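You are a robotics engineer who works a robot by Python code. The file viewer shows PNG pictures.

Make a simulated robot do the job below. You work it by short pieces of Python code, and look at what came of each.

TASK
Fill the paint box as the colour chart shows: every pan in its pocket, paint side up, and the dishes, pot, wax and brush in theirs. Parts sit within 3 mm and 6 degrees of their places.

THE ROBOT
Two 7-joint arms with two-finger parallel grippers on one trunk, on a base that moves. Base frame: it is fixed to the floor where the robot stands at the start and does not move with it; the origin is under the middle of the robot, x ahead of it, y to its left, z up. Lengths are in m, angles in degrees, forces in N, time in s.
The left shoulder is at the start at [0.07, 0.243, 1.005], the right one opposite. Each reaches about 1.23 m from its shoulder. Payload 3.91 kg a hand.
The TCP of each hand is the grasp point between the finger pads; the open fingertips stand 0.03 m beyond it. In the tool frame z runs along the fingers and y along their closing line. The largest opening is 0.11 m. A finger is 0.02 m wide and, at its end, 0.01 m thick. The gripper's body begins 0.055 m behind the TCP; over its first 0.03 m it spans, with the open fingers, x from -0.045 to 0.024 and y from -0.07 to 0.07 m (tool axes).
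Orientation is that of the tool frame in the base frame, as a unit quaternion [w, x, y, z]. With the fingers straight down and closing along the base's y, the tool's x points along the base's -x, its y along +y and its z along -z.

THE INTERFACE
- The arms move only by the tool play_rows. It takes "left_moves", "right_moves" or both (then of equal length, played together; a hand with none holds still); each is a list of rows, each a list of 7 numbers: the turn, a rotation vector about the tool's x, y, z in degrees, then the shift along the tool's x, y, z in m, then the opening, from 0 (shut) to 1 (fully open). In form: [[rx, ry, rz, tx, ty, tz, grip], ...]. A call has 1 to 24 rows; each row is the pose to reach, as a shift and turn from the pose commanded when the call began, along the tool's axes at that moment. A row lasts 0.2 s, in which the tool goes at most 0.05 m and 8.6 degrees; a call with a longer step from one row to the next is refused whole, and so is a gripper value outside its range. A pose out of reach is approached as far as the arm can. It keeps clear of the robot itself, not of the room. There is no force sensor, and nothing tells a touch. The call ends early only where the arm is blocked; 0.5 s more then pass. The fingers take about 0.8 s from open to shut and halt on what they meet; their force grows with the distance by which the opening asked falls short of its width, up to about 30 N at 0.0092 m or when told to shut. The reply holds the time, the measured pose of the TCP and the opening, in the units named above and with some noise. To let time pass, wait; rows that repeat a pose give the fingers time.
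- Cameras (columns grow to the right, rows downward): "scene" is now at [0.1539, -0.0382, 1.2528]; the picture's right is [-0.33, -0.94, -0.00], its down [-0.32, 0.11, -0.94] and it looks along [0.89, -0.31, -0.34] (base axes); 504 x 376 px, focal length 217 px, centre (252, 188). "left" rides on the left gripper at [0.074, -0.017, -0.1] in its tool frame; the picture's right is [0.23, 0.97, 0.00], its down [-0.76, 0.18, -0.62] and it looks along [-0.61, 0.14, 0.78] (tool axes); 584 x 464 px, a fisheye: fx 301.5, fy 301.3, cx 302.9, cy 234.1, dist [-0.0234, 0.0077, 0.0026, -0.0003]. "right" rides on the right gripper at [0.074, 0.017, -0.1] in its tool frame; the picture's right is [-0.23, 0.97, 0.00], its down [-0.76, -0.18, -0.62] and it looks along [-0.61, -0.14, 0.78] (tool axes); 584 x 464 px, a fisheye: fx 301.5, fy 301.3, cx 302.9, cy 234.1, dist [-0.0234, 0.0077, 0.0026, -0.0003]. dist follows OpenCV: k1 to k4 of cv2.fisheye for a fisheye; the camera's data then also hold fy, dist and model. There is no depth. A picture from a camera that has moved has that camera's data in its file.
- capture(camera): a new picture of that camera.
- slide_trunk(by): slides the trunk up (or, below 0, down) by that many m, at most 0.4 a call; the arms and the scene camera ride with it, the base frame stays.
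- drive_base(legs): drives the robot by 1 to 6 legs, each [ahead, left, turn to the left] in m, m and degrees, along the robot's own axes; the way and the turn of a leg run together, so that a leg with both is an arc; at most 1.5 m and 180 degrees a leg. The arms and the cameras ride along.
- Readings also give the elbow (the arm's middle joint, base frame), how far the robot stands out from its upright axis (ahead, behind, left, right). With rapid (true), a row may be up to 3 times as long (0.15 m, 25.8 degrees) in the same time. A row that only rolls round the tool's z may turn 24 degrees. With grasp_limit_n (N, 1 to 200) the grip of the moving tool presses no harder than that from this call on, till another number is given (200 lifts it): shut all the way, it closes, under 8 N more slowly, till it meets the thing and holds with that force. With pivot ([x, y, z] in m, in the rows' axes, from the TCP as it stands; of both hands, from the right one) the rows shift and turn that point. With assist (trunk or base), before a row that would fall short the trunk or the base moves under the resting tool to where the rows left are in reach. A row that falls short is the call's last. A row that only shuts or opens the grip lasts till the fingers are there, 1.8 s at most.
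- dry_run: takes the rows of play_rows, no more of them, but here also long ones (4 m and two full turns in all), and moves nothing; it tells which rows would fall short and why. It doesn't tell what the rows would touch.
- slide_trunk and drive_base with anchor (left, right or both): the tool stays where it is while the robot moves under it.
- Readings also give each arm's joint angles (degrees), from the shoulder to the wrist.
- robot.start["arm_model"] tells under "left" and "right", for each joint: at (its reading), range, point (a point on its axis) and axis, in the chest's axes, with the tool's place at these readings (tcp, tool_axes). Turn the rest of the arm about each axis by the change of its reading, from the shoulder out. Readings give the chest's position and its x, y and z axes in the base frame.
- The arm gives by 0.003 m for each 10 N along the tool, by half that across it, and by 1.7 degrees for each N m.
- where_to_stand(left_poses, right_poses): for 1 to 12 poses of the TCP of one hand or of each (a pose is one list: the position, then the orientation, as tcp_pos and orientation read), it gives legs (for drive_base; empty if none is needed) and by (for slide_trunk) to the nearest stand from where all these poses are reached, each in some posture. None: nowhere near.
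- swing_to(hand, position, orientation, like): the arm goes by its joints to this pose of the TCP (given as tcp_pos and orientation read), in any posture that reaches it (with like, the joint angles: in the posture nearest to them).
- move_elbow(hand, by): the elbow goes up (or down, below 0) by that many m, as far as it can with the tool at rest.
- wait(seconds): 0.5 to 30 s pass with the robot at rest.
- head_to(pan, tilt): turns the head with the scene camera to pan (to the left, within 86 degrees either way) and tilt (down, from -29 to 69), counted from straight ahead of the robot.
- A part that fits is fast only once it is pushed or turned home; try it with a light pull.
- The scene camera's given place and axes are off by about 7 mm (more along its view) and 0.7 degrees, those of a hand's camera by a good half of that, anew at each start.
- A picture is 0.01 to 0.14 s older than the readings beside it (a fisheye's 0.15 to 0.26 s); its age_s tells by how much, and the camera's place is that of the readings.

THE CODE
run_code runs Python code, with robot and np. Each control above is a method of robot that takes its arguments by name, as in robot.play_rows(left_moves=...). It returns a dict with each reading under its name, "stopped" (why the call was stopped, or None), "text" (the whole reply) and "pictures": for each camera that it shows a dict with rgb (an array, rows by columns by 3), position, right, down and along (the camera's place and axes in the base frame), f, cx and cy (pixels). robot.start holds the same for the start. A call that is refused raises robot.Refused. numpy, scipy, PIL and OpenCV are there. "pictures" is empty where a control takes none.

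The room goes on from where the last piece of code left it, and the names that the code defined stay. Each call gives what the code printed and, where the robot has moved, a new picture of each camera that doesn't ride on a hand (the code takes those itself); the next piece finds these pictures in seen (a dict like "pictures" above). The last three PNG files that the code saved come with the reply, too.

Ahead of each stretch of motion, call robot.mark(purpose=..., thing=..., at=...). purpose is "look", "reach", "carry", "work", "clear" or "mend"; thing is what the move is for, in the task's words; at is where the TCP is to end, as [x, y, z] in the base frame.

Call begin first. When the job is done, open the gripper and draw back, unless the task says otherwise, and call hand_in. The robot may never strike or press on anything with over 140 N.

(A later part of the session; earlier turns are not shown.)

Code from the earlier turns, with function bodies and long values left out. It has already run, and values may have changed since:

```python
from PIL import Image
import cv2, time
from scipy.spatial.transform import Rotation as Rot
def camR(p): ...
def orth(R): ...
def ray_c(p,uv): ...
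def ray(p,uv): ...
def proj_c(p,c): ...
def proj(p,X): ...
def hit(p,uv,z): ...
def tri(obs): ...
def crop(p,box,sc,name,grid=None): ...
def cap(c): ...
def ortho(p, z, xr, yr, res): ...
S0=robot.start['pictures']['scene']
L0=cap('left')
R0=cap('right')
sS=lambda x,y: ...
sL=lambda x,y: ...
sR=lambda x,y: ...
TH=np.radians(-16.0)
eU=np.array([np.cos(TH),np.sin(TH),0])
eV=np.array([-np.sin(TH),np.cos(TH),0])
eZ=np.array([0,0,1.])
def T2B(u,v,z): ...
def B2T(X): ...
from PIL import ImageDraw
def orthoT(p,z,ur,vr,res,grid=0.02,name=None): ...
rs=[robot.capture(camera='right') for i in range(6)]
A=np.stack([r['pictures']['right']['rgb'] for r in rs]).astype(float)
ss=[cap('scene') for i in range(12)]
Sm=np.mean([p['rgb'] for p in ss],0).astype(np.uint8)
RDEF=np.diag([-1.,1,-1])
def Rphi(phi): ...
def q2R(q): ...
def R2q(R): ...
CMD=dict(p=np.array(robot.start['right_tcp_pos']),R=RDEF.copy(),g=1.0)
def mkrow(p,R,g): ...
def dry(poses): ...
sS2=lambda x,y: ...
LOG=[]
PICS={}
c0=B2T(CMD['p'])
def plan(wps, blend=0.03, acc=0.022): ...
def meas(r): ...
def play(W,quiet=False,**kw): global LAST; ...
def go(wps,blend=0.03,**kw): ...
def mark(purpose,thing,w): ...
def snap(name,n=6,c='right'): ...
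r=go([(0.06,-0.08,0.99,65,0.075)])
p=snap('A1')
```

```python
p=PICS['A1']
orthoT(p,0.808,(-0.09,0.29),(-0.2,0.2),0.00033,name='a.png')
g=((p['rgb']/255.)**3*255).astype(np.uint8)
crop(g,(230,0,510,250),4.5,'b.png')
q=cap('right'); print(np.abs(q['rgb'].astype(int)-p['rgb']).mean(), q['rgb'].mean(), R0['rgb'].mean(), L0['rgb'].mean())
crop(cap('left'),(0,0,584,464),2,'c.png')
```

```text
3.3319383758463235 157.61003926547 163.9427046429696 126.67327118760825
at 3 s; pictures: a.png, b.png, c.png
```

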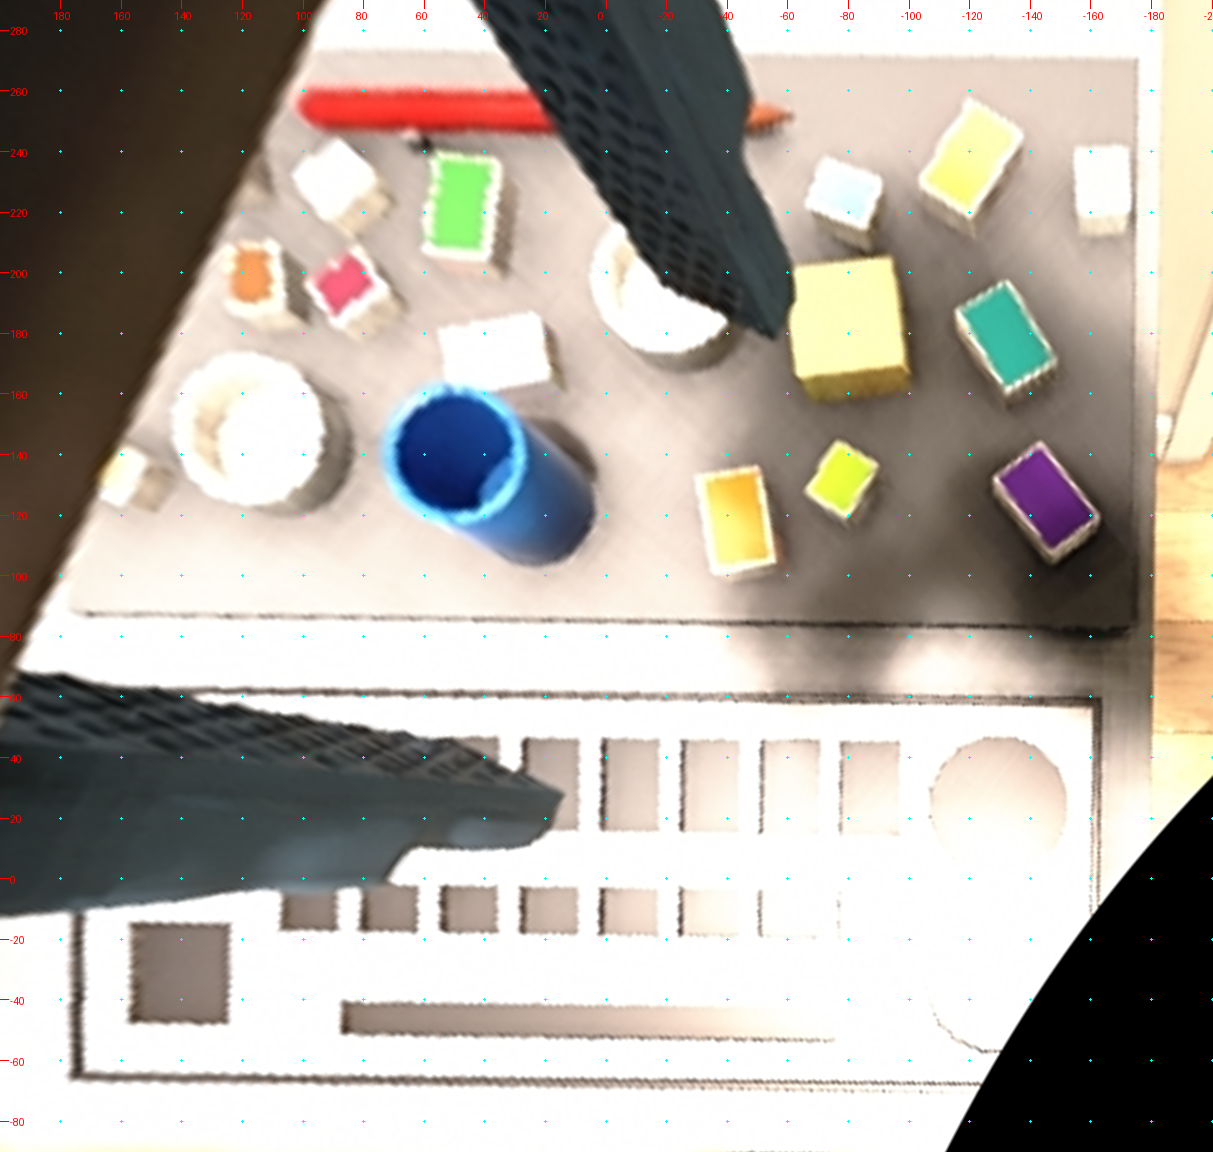

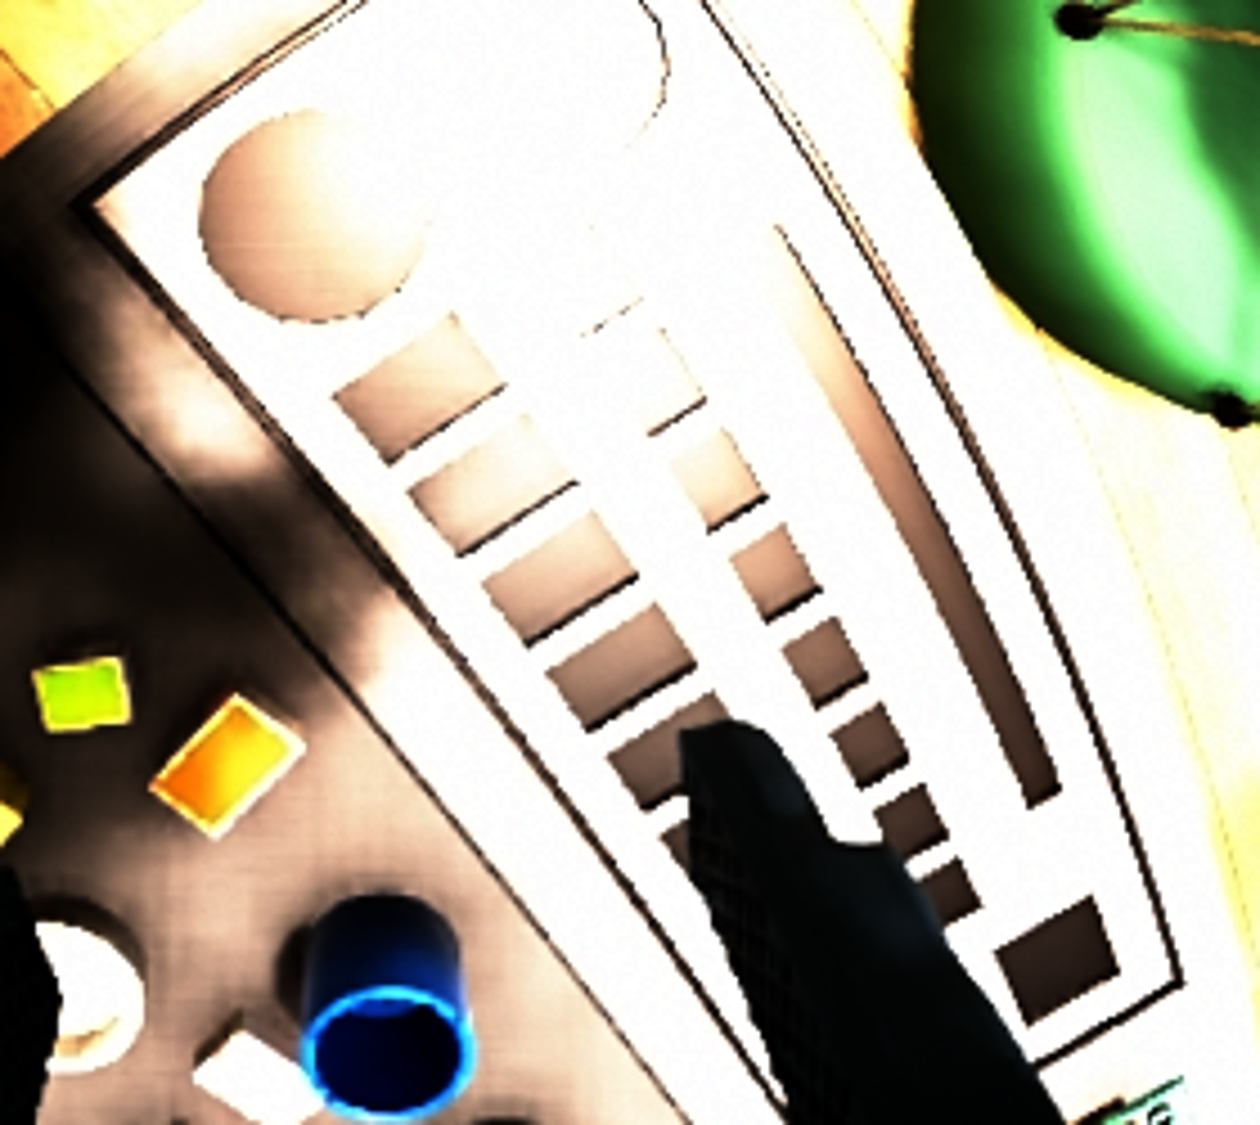

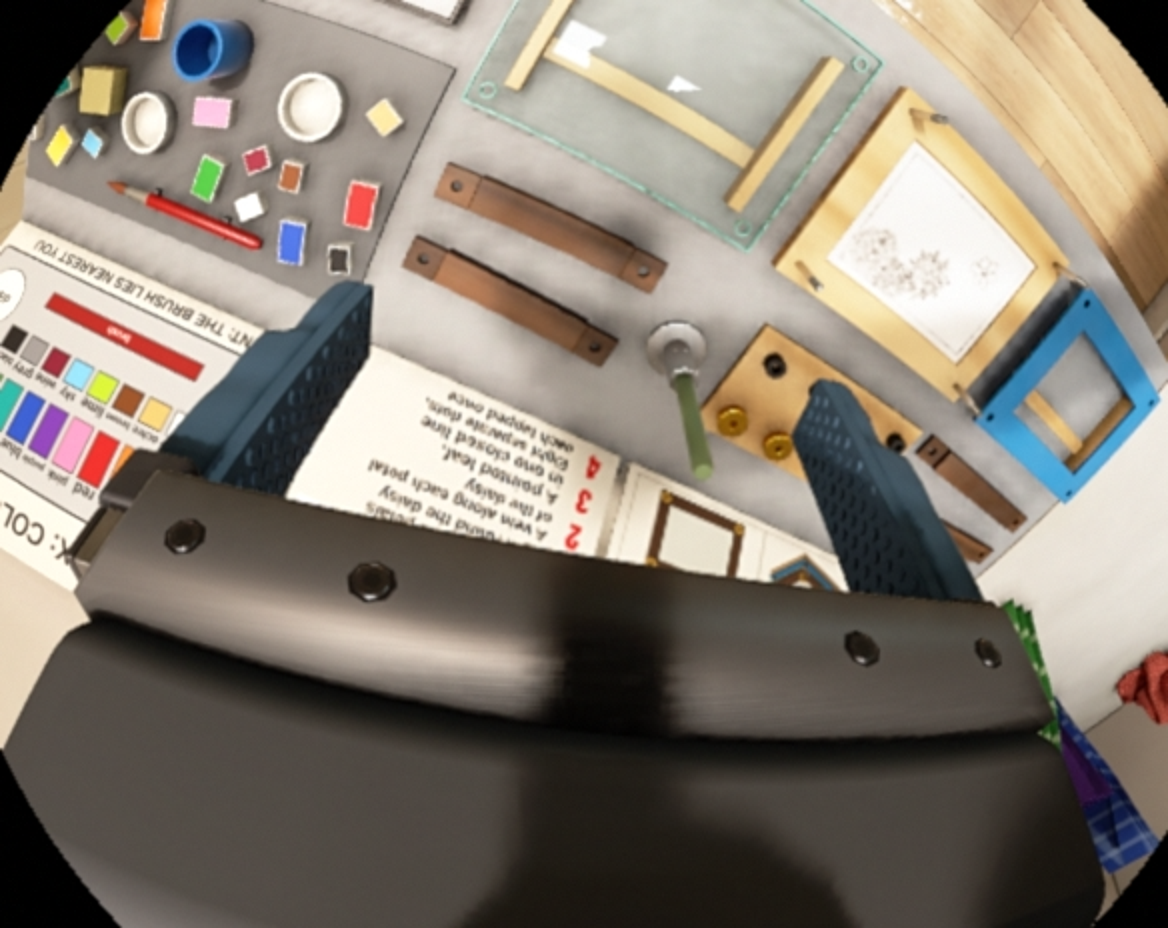

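```python
r=go([(0.122,0.012,0.91,90,0.068)])
p=snap('A2'); crop(p,(0,0,584,464),2,'a.png')
orthoT(p,0.808,(-0.09,0.29),(-0.2,0.2),0.00033,name='b.png')
print(r['text'])
```

```text
t=4.9 rows 5 cmd [122.  12. 910.] 90.0 err mm [-1.1  2.7  0.2] rot [-0.05  0.25  0.06] grip 0.0681 stop None
clock: 4.9
left_tcp_pos: [0.7609, -0.1006, 1.0868]
left_orientation: [-0.001, -0.001, 1.0, 0.001]
left_grip_width: 0.1101
left_joint angles: [95.1, 12.6, -65.7, 86.3, 93.3, -115.4, 75.4]
left_elbow: [0.6003, 0.3269, 1.0699]
right_tcp_pos: [0.6963, -0.3682, 0.9102]
right_orientation: [-0.002, -0.602, 0.798, 0.001]
right_grip_width: 0.0681
right_joint angles: [-34.1, 131.8, 27.9, 113.2, 117.4, -65.8, -34.4]
right_elbow: [0.3064, -0.633, 1.297]
right joints allow a turn about the tool's z of: [220.0, -140.0]
trunk travel left (down, up): [-0.45, 0.49]
robot x, y, heading: [-0.0006, -0.0001, 0.2]
stands out: [0.817, 0.27, 0.415, 0.738]
chest position: [0.0101, -0.0028, 1.0047]
chest axes: [[1.0, 0.0003, -0.0098], [-0.0003, 1.0, 0.003], [0.0098, -0.003, 0.9999]]
head pan, tilt: [-19.1, 19.5]
at 5 s; pictures: scene, a.png, b.png
```

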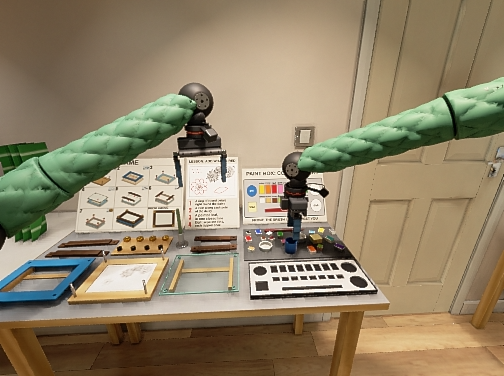

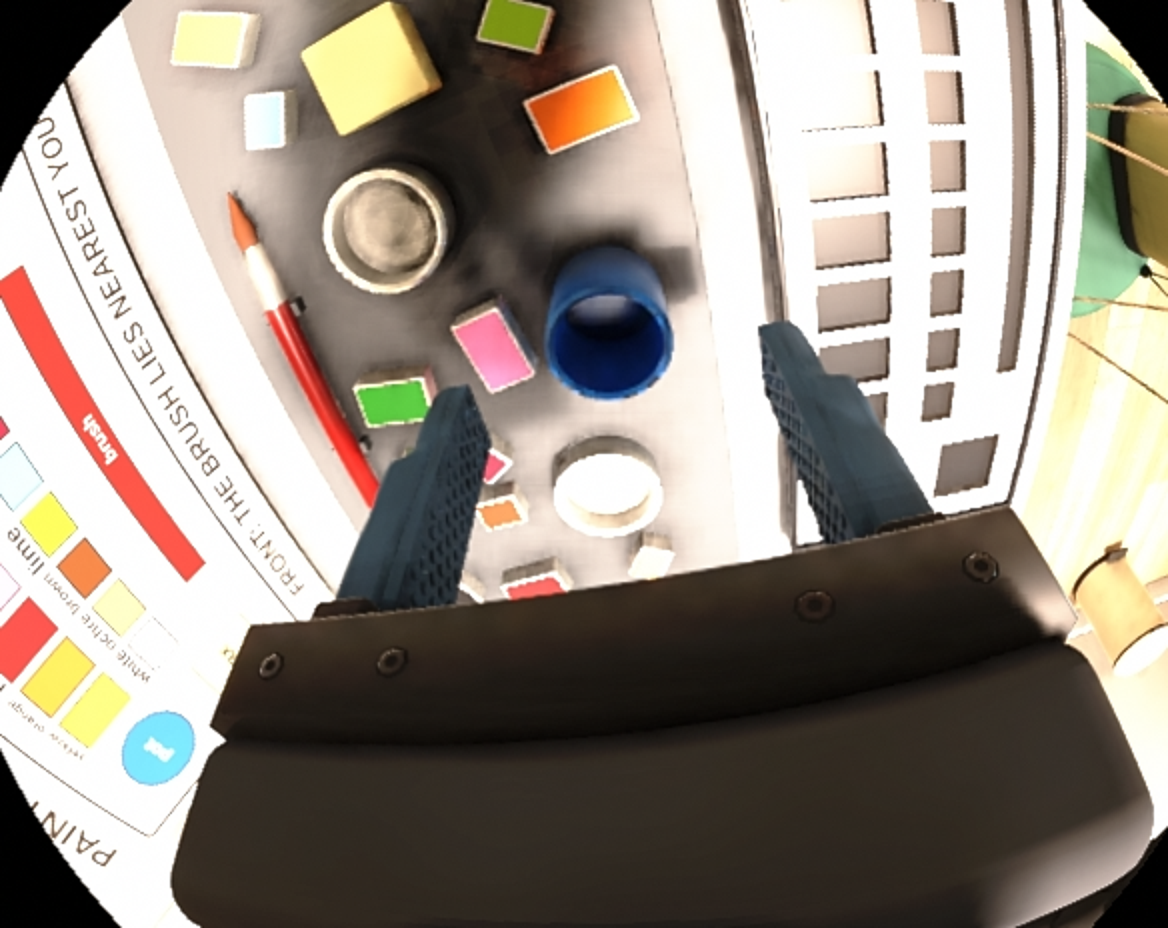

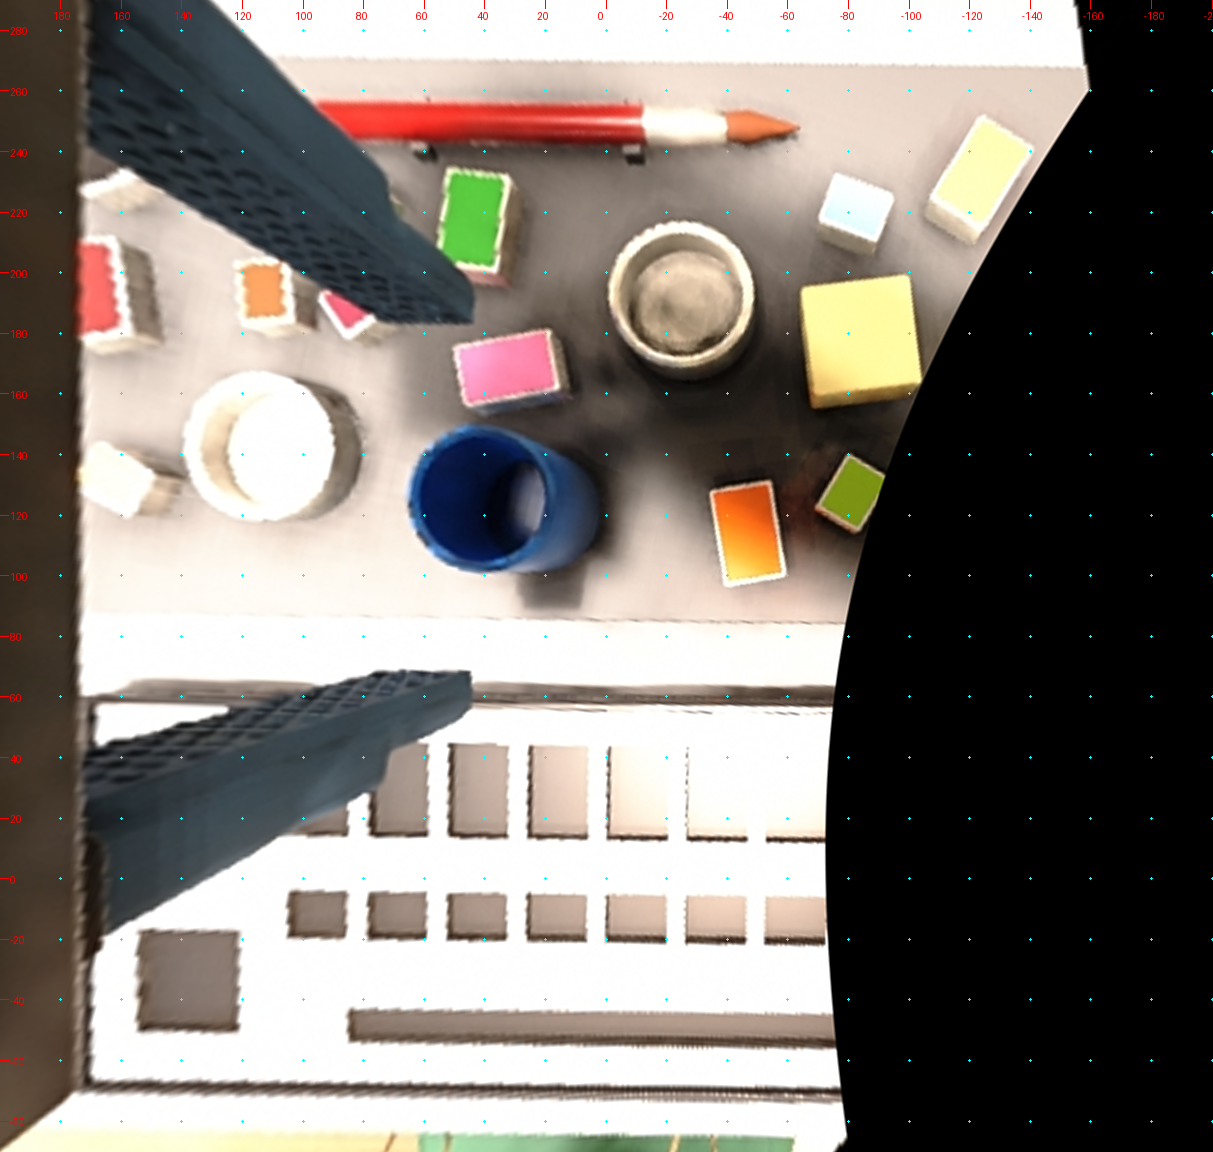

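```python
R0['tcp']=np.array(robot.start['right_tcp_pos']); R0['Rt']=q2R(robot.start['right_orientation']); R0['gw']=0.11; PICS['R0']=R0
for n in ['R0','A1','A2']:
    p=PICS[n]; print(n,p['Rt'].T@(p['position']-p['tcp']),(p['Rt'].T@camR(p)).T.ravel(),p['age_s'])
print([a[0] for a in PICS['A2']['all']])
q=cap('right'); print(q['position'],q['age_s'],np.abs(q['rgb'].astype(int)-PICS['A2']['rgb']).mean())
print(cap('left')['position'],L0['position'])
print(robot.capture(camera='right')['text'])
d=robot.dry_run(right_moves=[[0,0,0,0,0,0,0.6]]); print(d.keys(), d['text'])
```

```text
R0 [ 0.0734  0.018  -0.1   ] [-0.2282  0.9736  0.0016 -0.7619 -0.1776 -0.623  -0.6062 -0.1435  0.7823] 0.22
A1 [ 0.0727  0.0164 -0.101 ] [-0.2268  0.9739  0.0013 -0.7613 -0.1764 -0.6239 -0.6075 -0.1424  0.7815] 0.229
A2 [ 0.0738  0.0175 -0.1008] [-0.2285  0.9735 -0.0011 -0.7602 -0.1791 -0.6245 -0.6082 -0.1419  0.7809] 0.213
[array([ 0.6596, -0.4343,  1.0112]), array([ 0.6596, -0.4343,  1.0112]), array([ 0.6596, -0.4343,  1.0112]), array([ 0.6596, -0.4343,  1.0112]), array([ 0.6596, -0.4343,  1.0112]), array([ 0.6596, -0.4343,  1.0112])]
[ 0.6596 -0.4343  1.0112] 0.213 3.719063680916391
[ 0.6886 -0.1192  1.1875] [ 0.6885 -0.1197  1.1876]
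taken
dict_keys(['stopped', 'text', 'every row is in reach', 'pictures']) every row is in reach
at 5 s; pictures: scene
```

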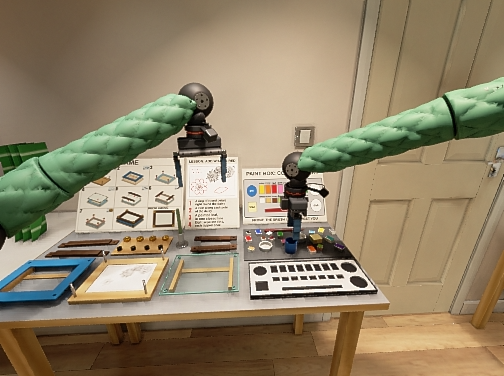

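```python
p=PICS['A2']
crop(p,(70,0,350,220),5,'a.png')
crop(p,(160,140,480,320),4.5,'b.png')
crop(PICS['A1'],(110,70,320,220),6,'c.png')
```

```text
at 5 s; pictures: a.png, b.png, c.png
```

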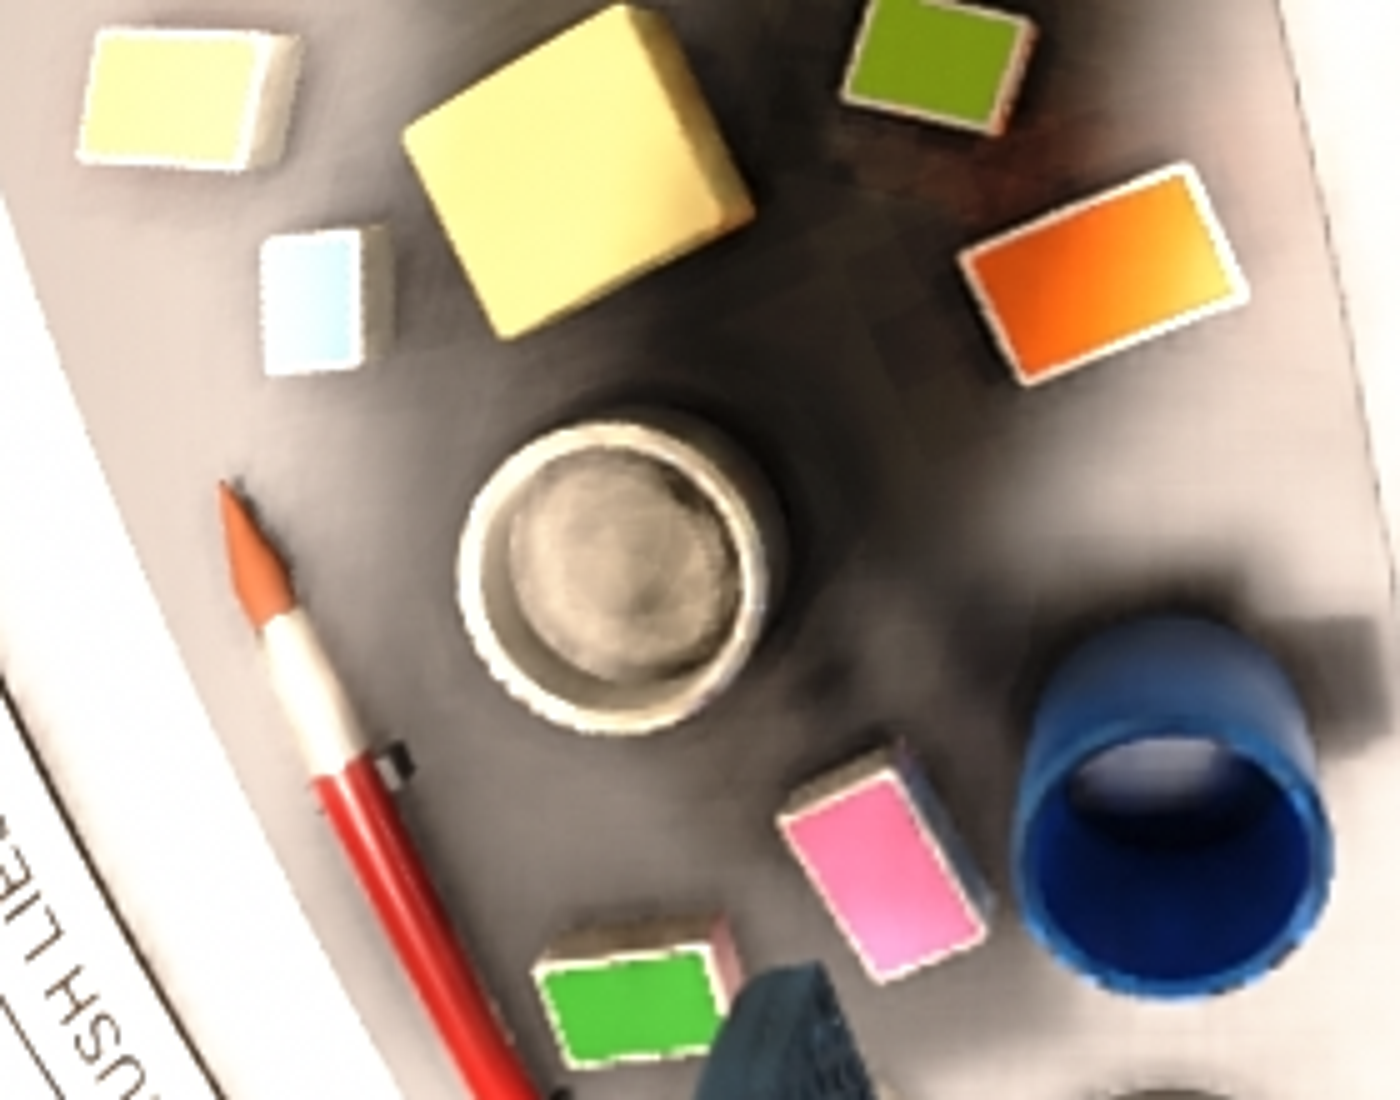

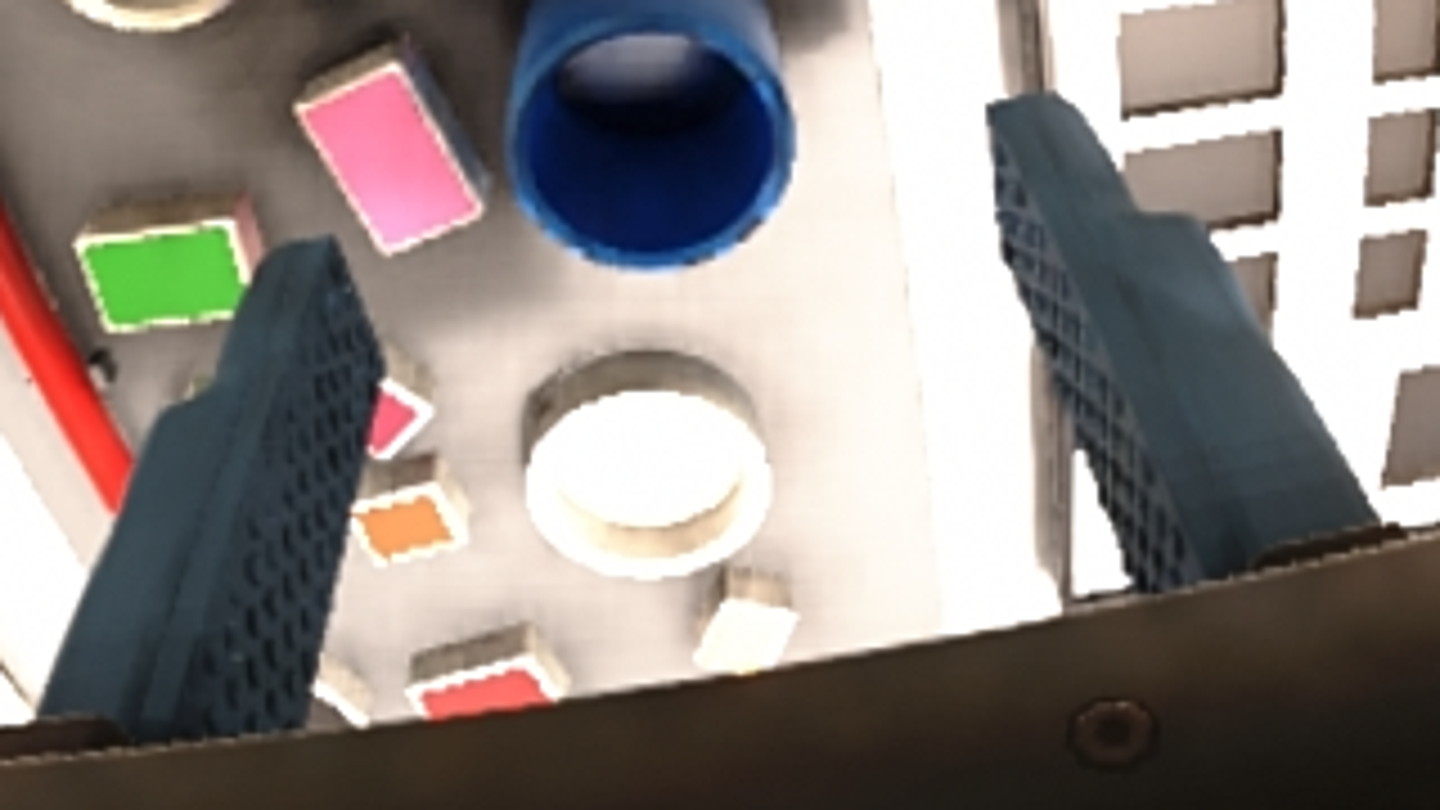

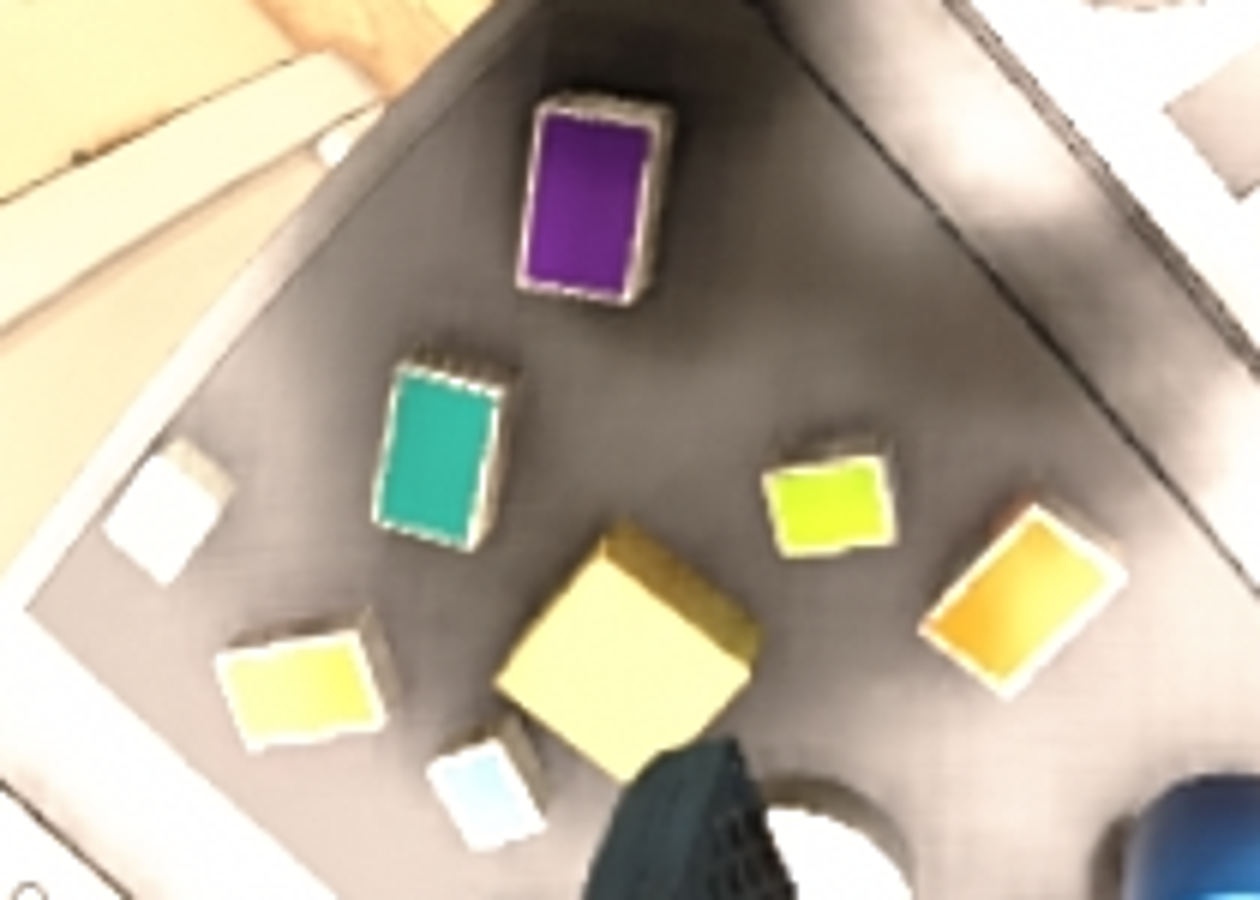

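```python
q0=snap('tmp')
r=robot.wait(seconds=0.5); LAST=r; print(r['clock'],meas(r),r['right_grip_width'])
q1=snap('A2b')
print(q0['position'],q1['position'],q0['along'],q1['along'])
def gray(p): return cv2.cvtColor(p['rgb'],cv2.COLOR_RGB2GRAY).astype(np.float32)
for b in [(150,0,330,150),(400,20,540,150)]:
    for a in [PICS['A2'],q0]:
        print(cv2.phaseCorrelate(gray(a)[b[1]:b[3],b[0]:b[2]],gray(q1)[b[1]:b[3],b[0]:b[2]],cv2.createHanningWindow((b[2]-b[0],b[3]-b[1]),cv2.CV_32F)))
d=np.clip(128+2*(q1['rgb'].astype(int)-q0['rgb']),0,255).astype(np.uint8)
crop(d,(0,0,584,464),2,'a.png')
crop(q1,(160,140,480,320),4.5,'b.png')
```

```text
5.4 (array([0.1189, 0.0149, 0.91  ]), array([-0.0464,  0.2521,  0.0608])) 0.0681
[ 0.6596 -0.4343  1.0112] [ 0.6587 -0.434   1.0121] [ 0.3     0.5452 -0.7827] [ 0.3021  0.5457 -0.7816]
((-0.1878808498243103, -0.23163631215228975), 0.904131526876379)
((-0.1789603482499018, -0.22614293662121554), 0.9019469488638419)
((-0.04716049336775541, 0.33572966164825857), 1.008162262802752)
((-0.04715580247697915, 0.33071380085804947), 1.0061938332922664)
at 5 s; pictures: scene, a.png, b.png
```

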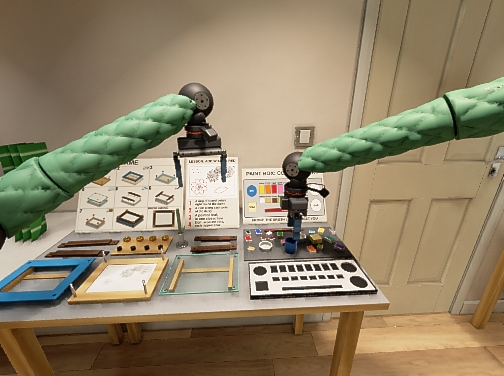

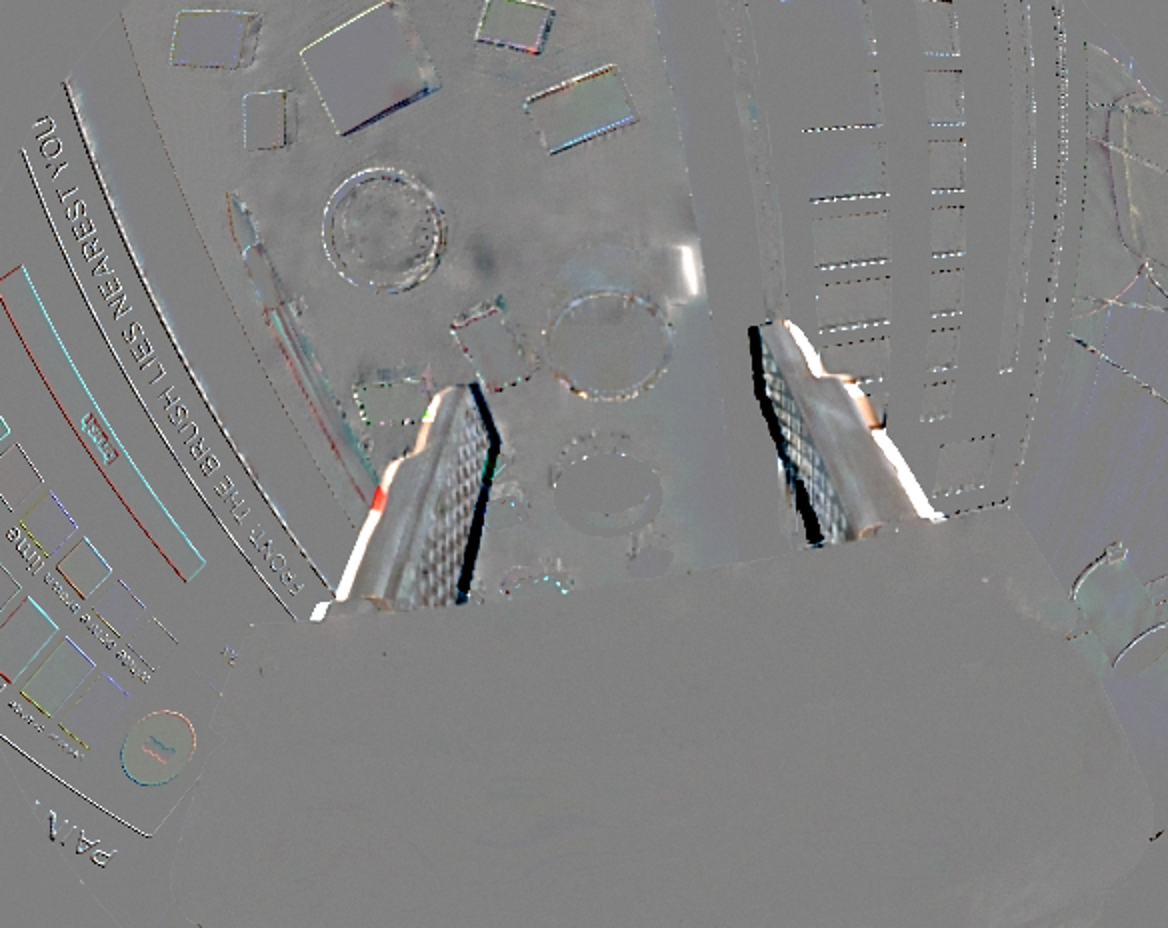

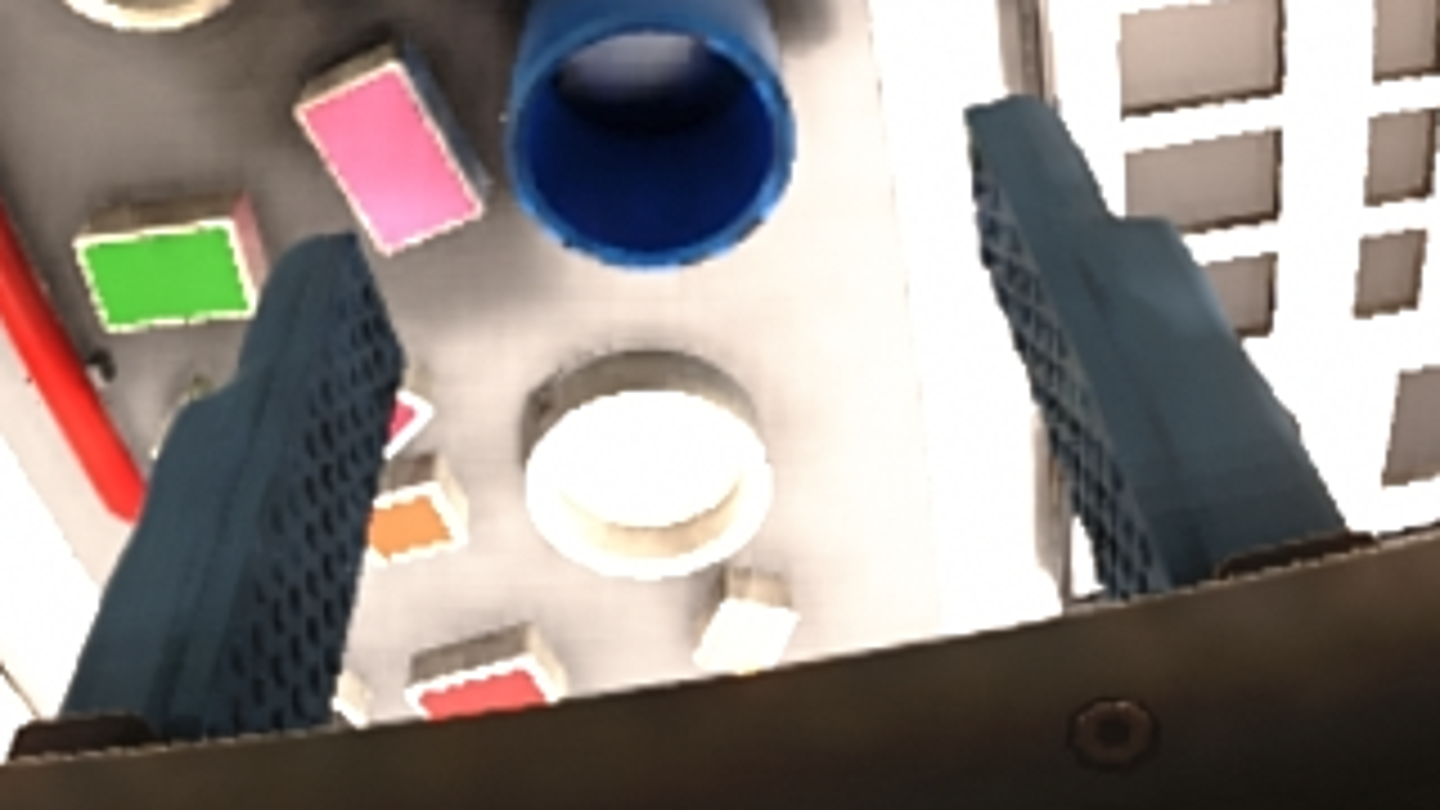

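```python
from scipy.ndimage import map_coordinates, gaussian_filter, gaussian_filter1d
RTB=np.stack([eU,eV,eZ],1)   # table->base
K={k:R0[k] for k in ['f','fy','cx','cy','dist','model']}
Mn_t=np.array([0.0737,0.0172,-0.1003])
Mn_R=orth(np.mean([PICS[n]['Rt'].T@camR(PICS[n]) for n in ['R0','A1','A2','A2b']],0))
R0['w']=np.array([*B2T(R0['tcp']),16.,0.11])
def Rz(a): a=np.radians(a); c,s=np.cos(a),np.sin(a); return np.array([[c,-s,0],[s,c,0],[0,0,1.]])
def rv(v): return Rot.from_rotvec(np.radians(v)).as_matrix()
def tcp_pose(w,d):  # table frame, d = [mm x3, deg x3]
    return w[:3]+np.array(d[:3])*1e-3, rv(d[3:])@Rz(w[3])@RDEF
def mount(m): return Mn_t+np.array(m[:3])*1e-3, rv(m[3:])@Mn_R
def pj_tool(m,X):
    t,R=mount(m); return proj_c(K,(X-t)@R)
def pj(w,d,m,X):
    p,R=tcp_pose(w,d); return pj_tool(m,(X-p)@R)
def rect_s(cu,cv,lu,lv,yaw,z,step=0.003,marg=0.002):
    P=[];N=[]
    for n,a,b in [((1,0),lu,lv),((0,1),lv,lu),((-1,0),lu,lv),((0,-1),lv,lu)]:
        k=step if isinstance(step,int) else None
        s=np.linspace(-1,1,step[0 if n[0] else 1])*(b/2-marg)
        n=np.array([*n,0.]); t=np.array([-n[1],n[0],0])
        P.append(n*a/2+np.outer(s,t)); N.append(np.tile(n,(len(s),1)))
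    R=Rz(yaw); return np.vstack(P)@R.T+[cu,cv,z],np.vstack(N)@R.T
def circ_s(cu,cv,r,z,n=36):
    a=np.arange(n)*2*np.pi/n; N=np.stack([np.cos(a),np.sin(a),0*a],1); return N*r+[cu,cv,z],N
BOX=dict(u=-4.,v=3.,z=808.,yaw=-0.7,pitch=26.2,uF=33.,uH=-9.,lF=31.,lH=16.5,wP=20.,waxu=-31.,waxv=134.,wax=34.,bru=-45.,brv=0.,brl=162.,brw=11.,potu=32.,potv=134.,potr=19.5,du1=30.,du2=-30.,dv=-134.,dr=22.5)
FULL=['yellow','orange','red','pink','purple','blue','teal','green']; HALF=['white','ochre','brown','lime','sky','wine','grey','black']
def pocket_local(B,n):
    if n in FULL: return B['uF'],(3.5-FULL.index(n))*B['pitch']
    if n in HALF: return B['uH'],(3.5-HALF.index(n))*B['pitch']
    return dict(wax=(B['waxu'],B['waxv']),brush=(B['bru'],B['brv']),pot=(B['potu'],B['potv']),dishA=(B['du1'],B['dv']),dishB=(B['du2'],B['dv']))[n]
def pocket(B,n):
    a=Rz(B['yaw'])@[*pocket_local(B,n),0]+[B['u'],B['v'],B['z']]; return a*1e-3
def box_s(B):
    P=[];N=[];I=[]
    def add(n,pn): P.append(pn[0]);N.append(pn[1]);I.extend([n]*len(pn[0]))
    for n in FULL: add(n,rect_s(*pocket_local(B,n),B['lF'],B['wP'],0,0,(6,10),2.5))
    for n in HALF: add(n,rect_s(*pocket_local(B,n),B['lH'],B['wP'],0,0,(6,5),2.5))
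    add('wax',rect_s(*pocket_local(B,'wax'),B['wax'],B['wax'],0,0,(10,10),2.5))
    add('brush',rect_s(*pocket_local(B,'brush'),B['brw'],B['brl'],0,0,(50,3),2.5))
    add('pot',circ_s(*pocket_local(B,'pot'),B['potr'],0))
    for n in ['dishA','dishB']: add(n,circ_s(*pocket_local(B,n),B['dr'],0))
    R=Rz(B['yaw']); return (np.vstack(P)@R.T+[B['u'],B['v'],B['z']])*1e-3,np.vstack(N)@R.T,np.array(I)
def img_normals(f,P,N,Tn=None):
    if Tn is None: Tn=np.cross([0,0,1.],N)
    a=f(P); t=f(P+Tn*2e-4)-a; n=f(P+N*2e-4)-a
    t/=np.linalg.norm(t,axis=1,keepdims=True); nn=np.stack([-t[:,1],t[:,0]],1)
    nn*=np.sign((nn*n).sum(1))[:,None]; return a,nn
def profiles(img,a,nn,w,ds=0.25):
    s=np.arange(-w-1.5,w+1.5+1e-6,ds); t=np.stack([-nn[:,1],nn[:,0]],1); out=0
    for k in (-1,-.5,0,.5,1):
        q=a[:,None]+s[None,:,None]*nn[:,None]+k*t[:,None]
        out=out+map_coordinates(img,[q[...,1],q[...,0]],order=1,mode='nearest')/5
    return s,out
def find_edges(img,a,nn,w,sign=1,sig=0.5):
    s,pr=profiles(img,a,nn,w); g=gaussian_filter1d(pr,sig/0.25,axis=1,order=1,mode='nearest')/0.25
    g=np.abs(g) if sign==0 else g*sign
    gi=g[:,6:-6]; k=gi.argmax(1)+6; i=np.arange(len(a))
    y0,y1,y2=g[i,k-1],g[i,k],g[i,k+1]; ok=(y1>=y0)&(y1>=y2)
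    off=s[k]+0.25*np.clip(0.5*(y0-y2)/np.minimum(y0-2*y1+y2,-1e-6),-1,1)
    return a+off[:,None]*nn,y1*ok,pr[i,k-6],pr[i,np.minimum(k+6,len(s)-1)]
yy,xx=np.mgrid[:464,:584]
BODY=(yy>310-(xx-125)*(310-254)/(505-125)-5)|(np.hypot(xx-302.9,yy-234.1)>318)|(xx<3)|(xx>580)|(yy<3)
def hullmask(uv,dil=3):
    m=np.zeros((464,584),np.uint8); cv2.fillConvexPoly(m,cv2.convexHull(np.round(np.clip(uv,-2000,2000)).astype(np.int32)),1)
    return cv2.dilate(m,np.ones((2*dil+1,2*dil+1),np.uint8))>0
def fingermask(m,gw,dil=4):
    M=BODY.copy()
    for s in (1,-1):
        for z0,z1,th in [(0.031,0.012,0.011),(0.012,-0.02,0.018),(-0.02,-0.06,0.02)]:
            M|=hullmask(pj_tool(m,np.array([[x,s*(gw/2+y),z] for x in(-.011,.011) for y in(0,th) for z in(z0,z1)])),dil)
    return M
def inmask(M,a):
    i=np.round(a).astype(int); bad=(i[:,0]<0)|(i[:,0]>583)|(i[:,1]<0)|(i[:,1]>463)
    return bad|M[np.clip(i[:,1],0,463),np.clip(i[:,0],0,583)]
def overlay(p,sets,name,box=(0,0,584,330),sc=2.5,gam=1):
    a=((p['rgb']/255.)**gam*255).astype(np.uint8)
    im=Image.fromarray(a).crop(box); im=im.resize((int(im.width*sc),int(im.height*sc)),Image.BICUBIC); d=ImageDraw.Draw(im)
    for pts,col in sets:
        for x,y in (np.array(pts)+0.5-box[:2])*sc: d.ellipse([x-1,y-1,x+1,y+1],fill=col)
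    im.save(name)
def fing_s(gw,hx=0.01):
    P=[];N=[];T=[];I=[]
    for s in (1,-1):
        y=s*gw/2
        for z in np.linspace(-0.012,0.027,16): P.append([-hx,y,z]);N.append([-1,0,0]);T.append([0,0,1]);I.append(0)
        for x in np.linspace(-0.007,0.007,8): P.append([x,y,0.03]);N.append([0,0,1]);T.append([1,0,0]);I.append(1)
        for dy in np.linspace(0.001,0.004,4): P.append([hx,y+s*dy,0.03]);N.append([0,0,1]);T.append([0,1,0]);I.append(2)
        for z in np.linspace(-0.035,0.027,16): P.append([hx,y,z]);N.append([1,0,0]);T.append([0,0,1]);I.append(3)
    return np.array(P,float),np.array(N,float),np.array(T,float),np.array(I)
MNT=np.zeros(6)
for n,f in [('R0','a.png'),('A1','b.png'),('A2b','c.png')]:
    p=PICS[n]; P,N,I=box_s(BOX)
    overlay(p,[(pj(p['w'],np.zeros(6),MNT,P),'red'),(pj_tool(MNT,fing_s(p['gw'])[0]),'lime')],f)
```

```text
at 5 s; pictures: a.png, b.png, c.png
```

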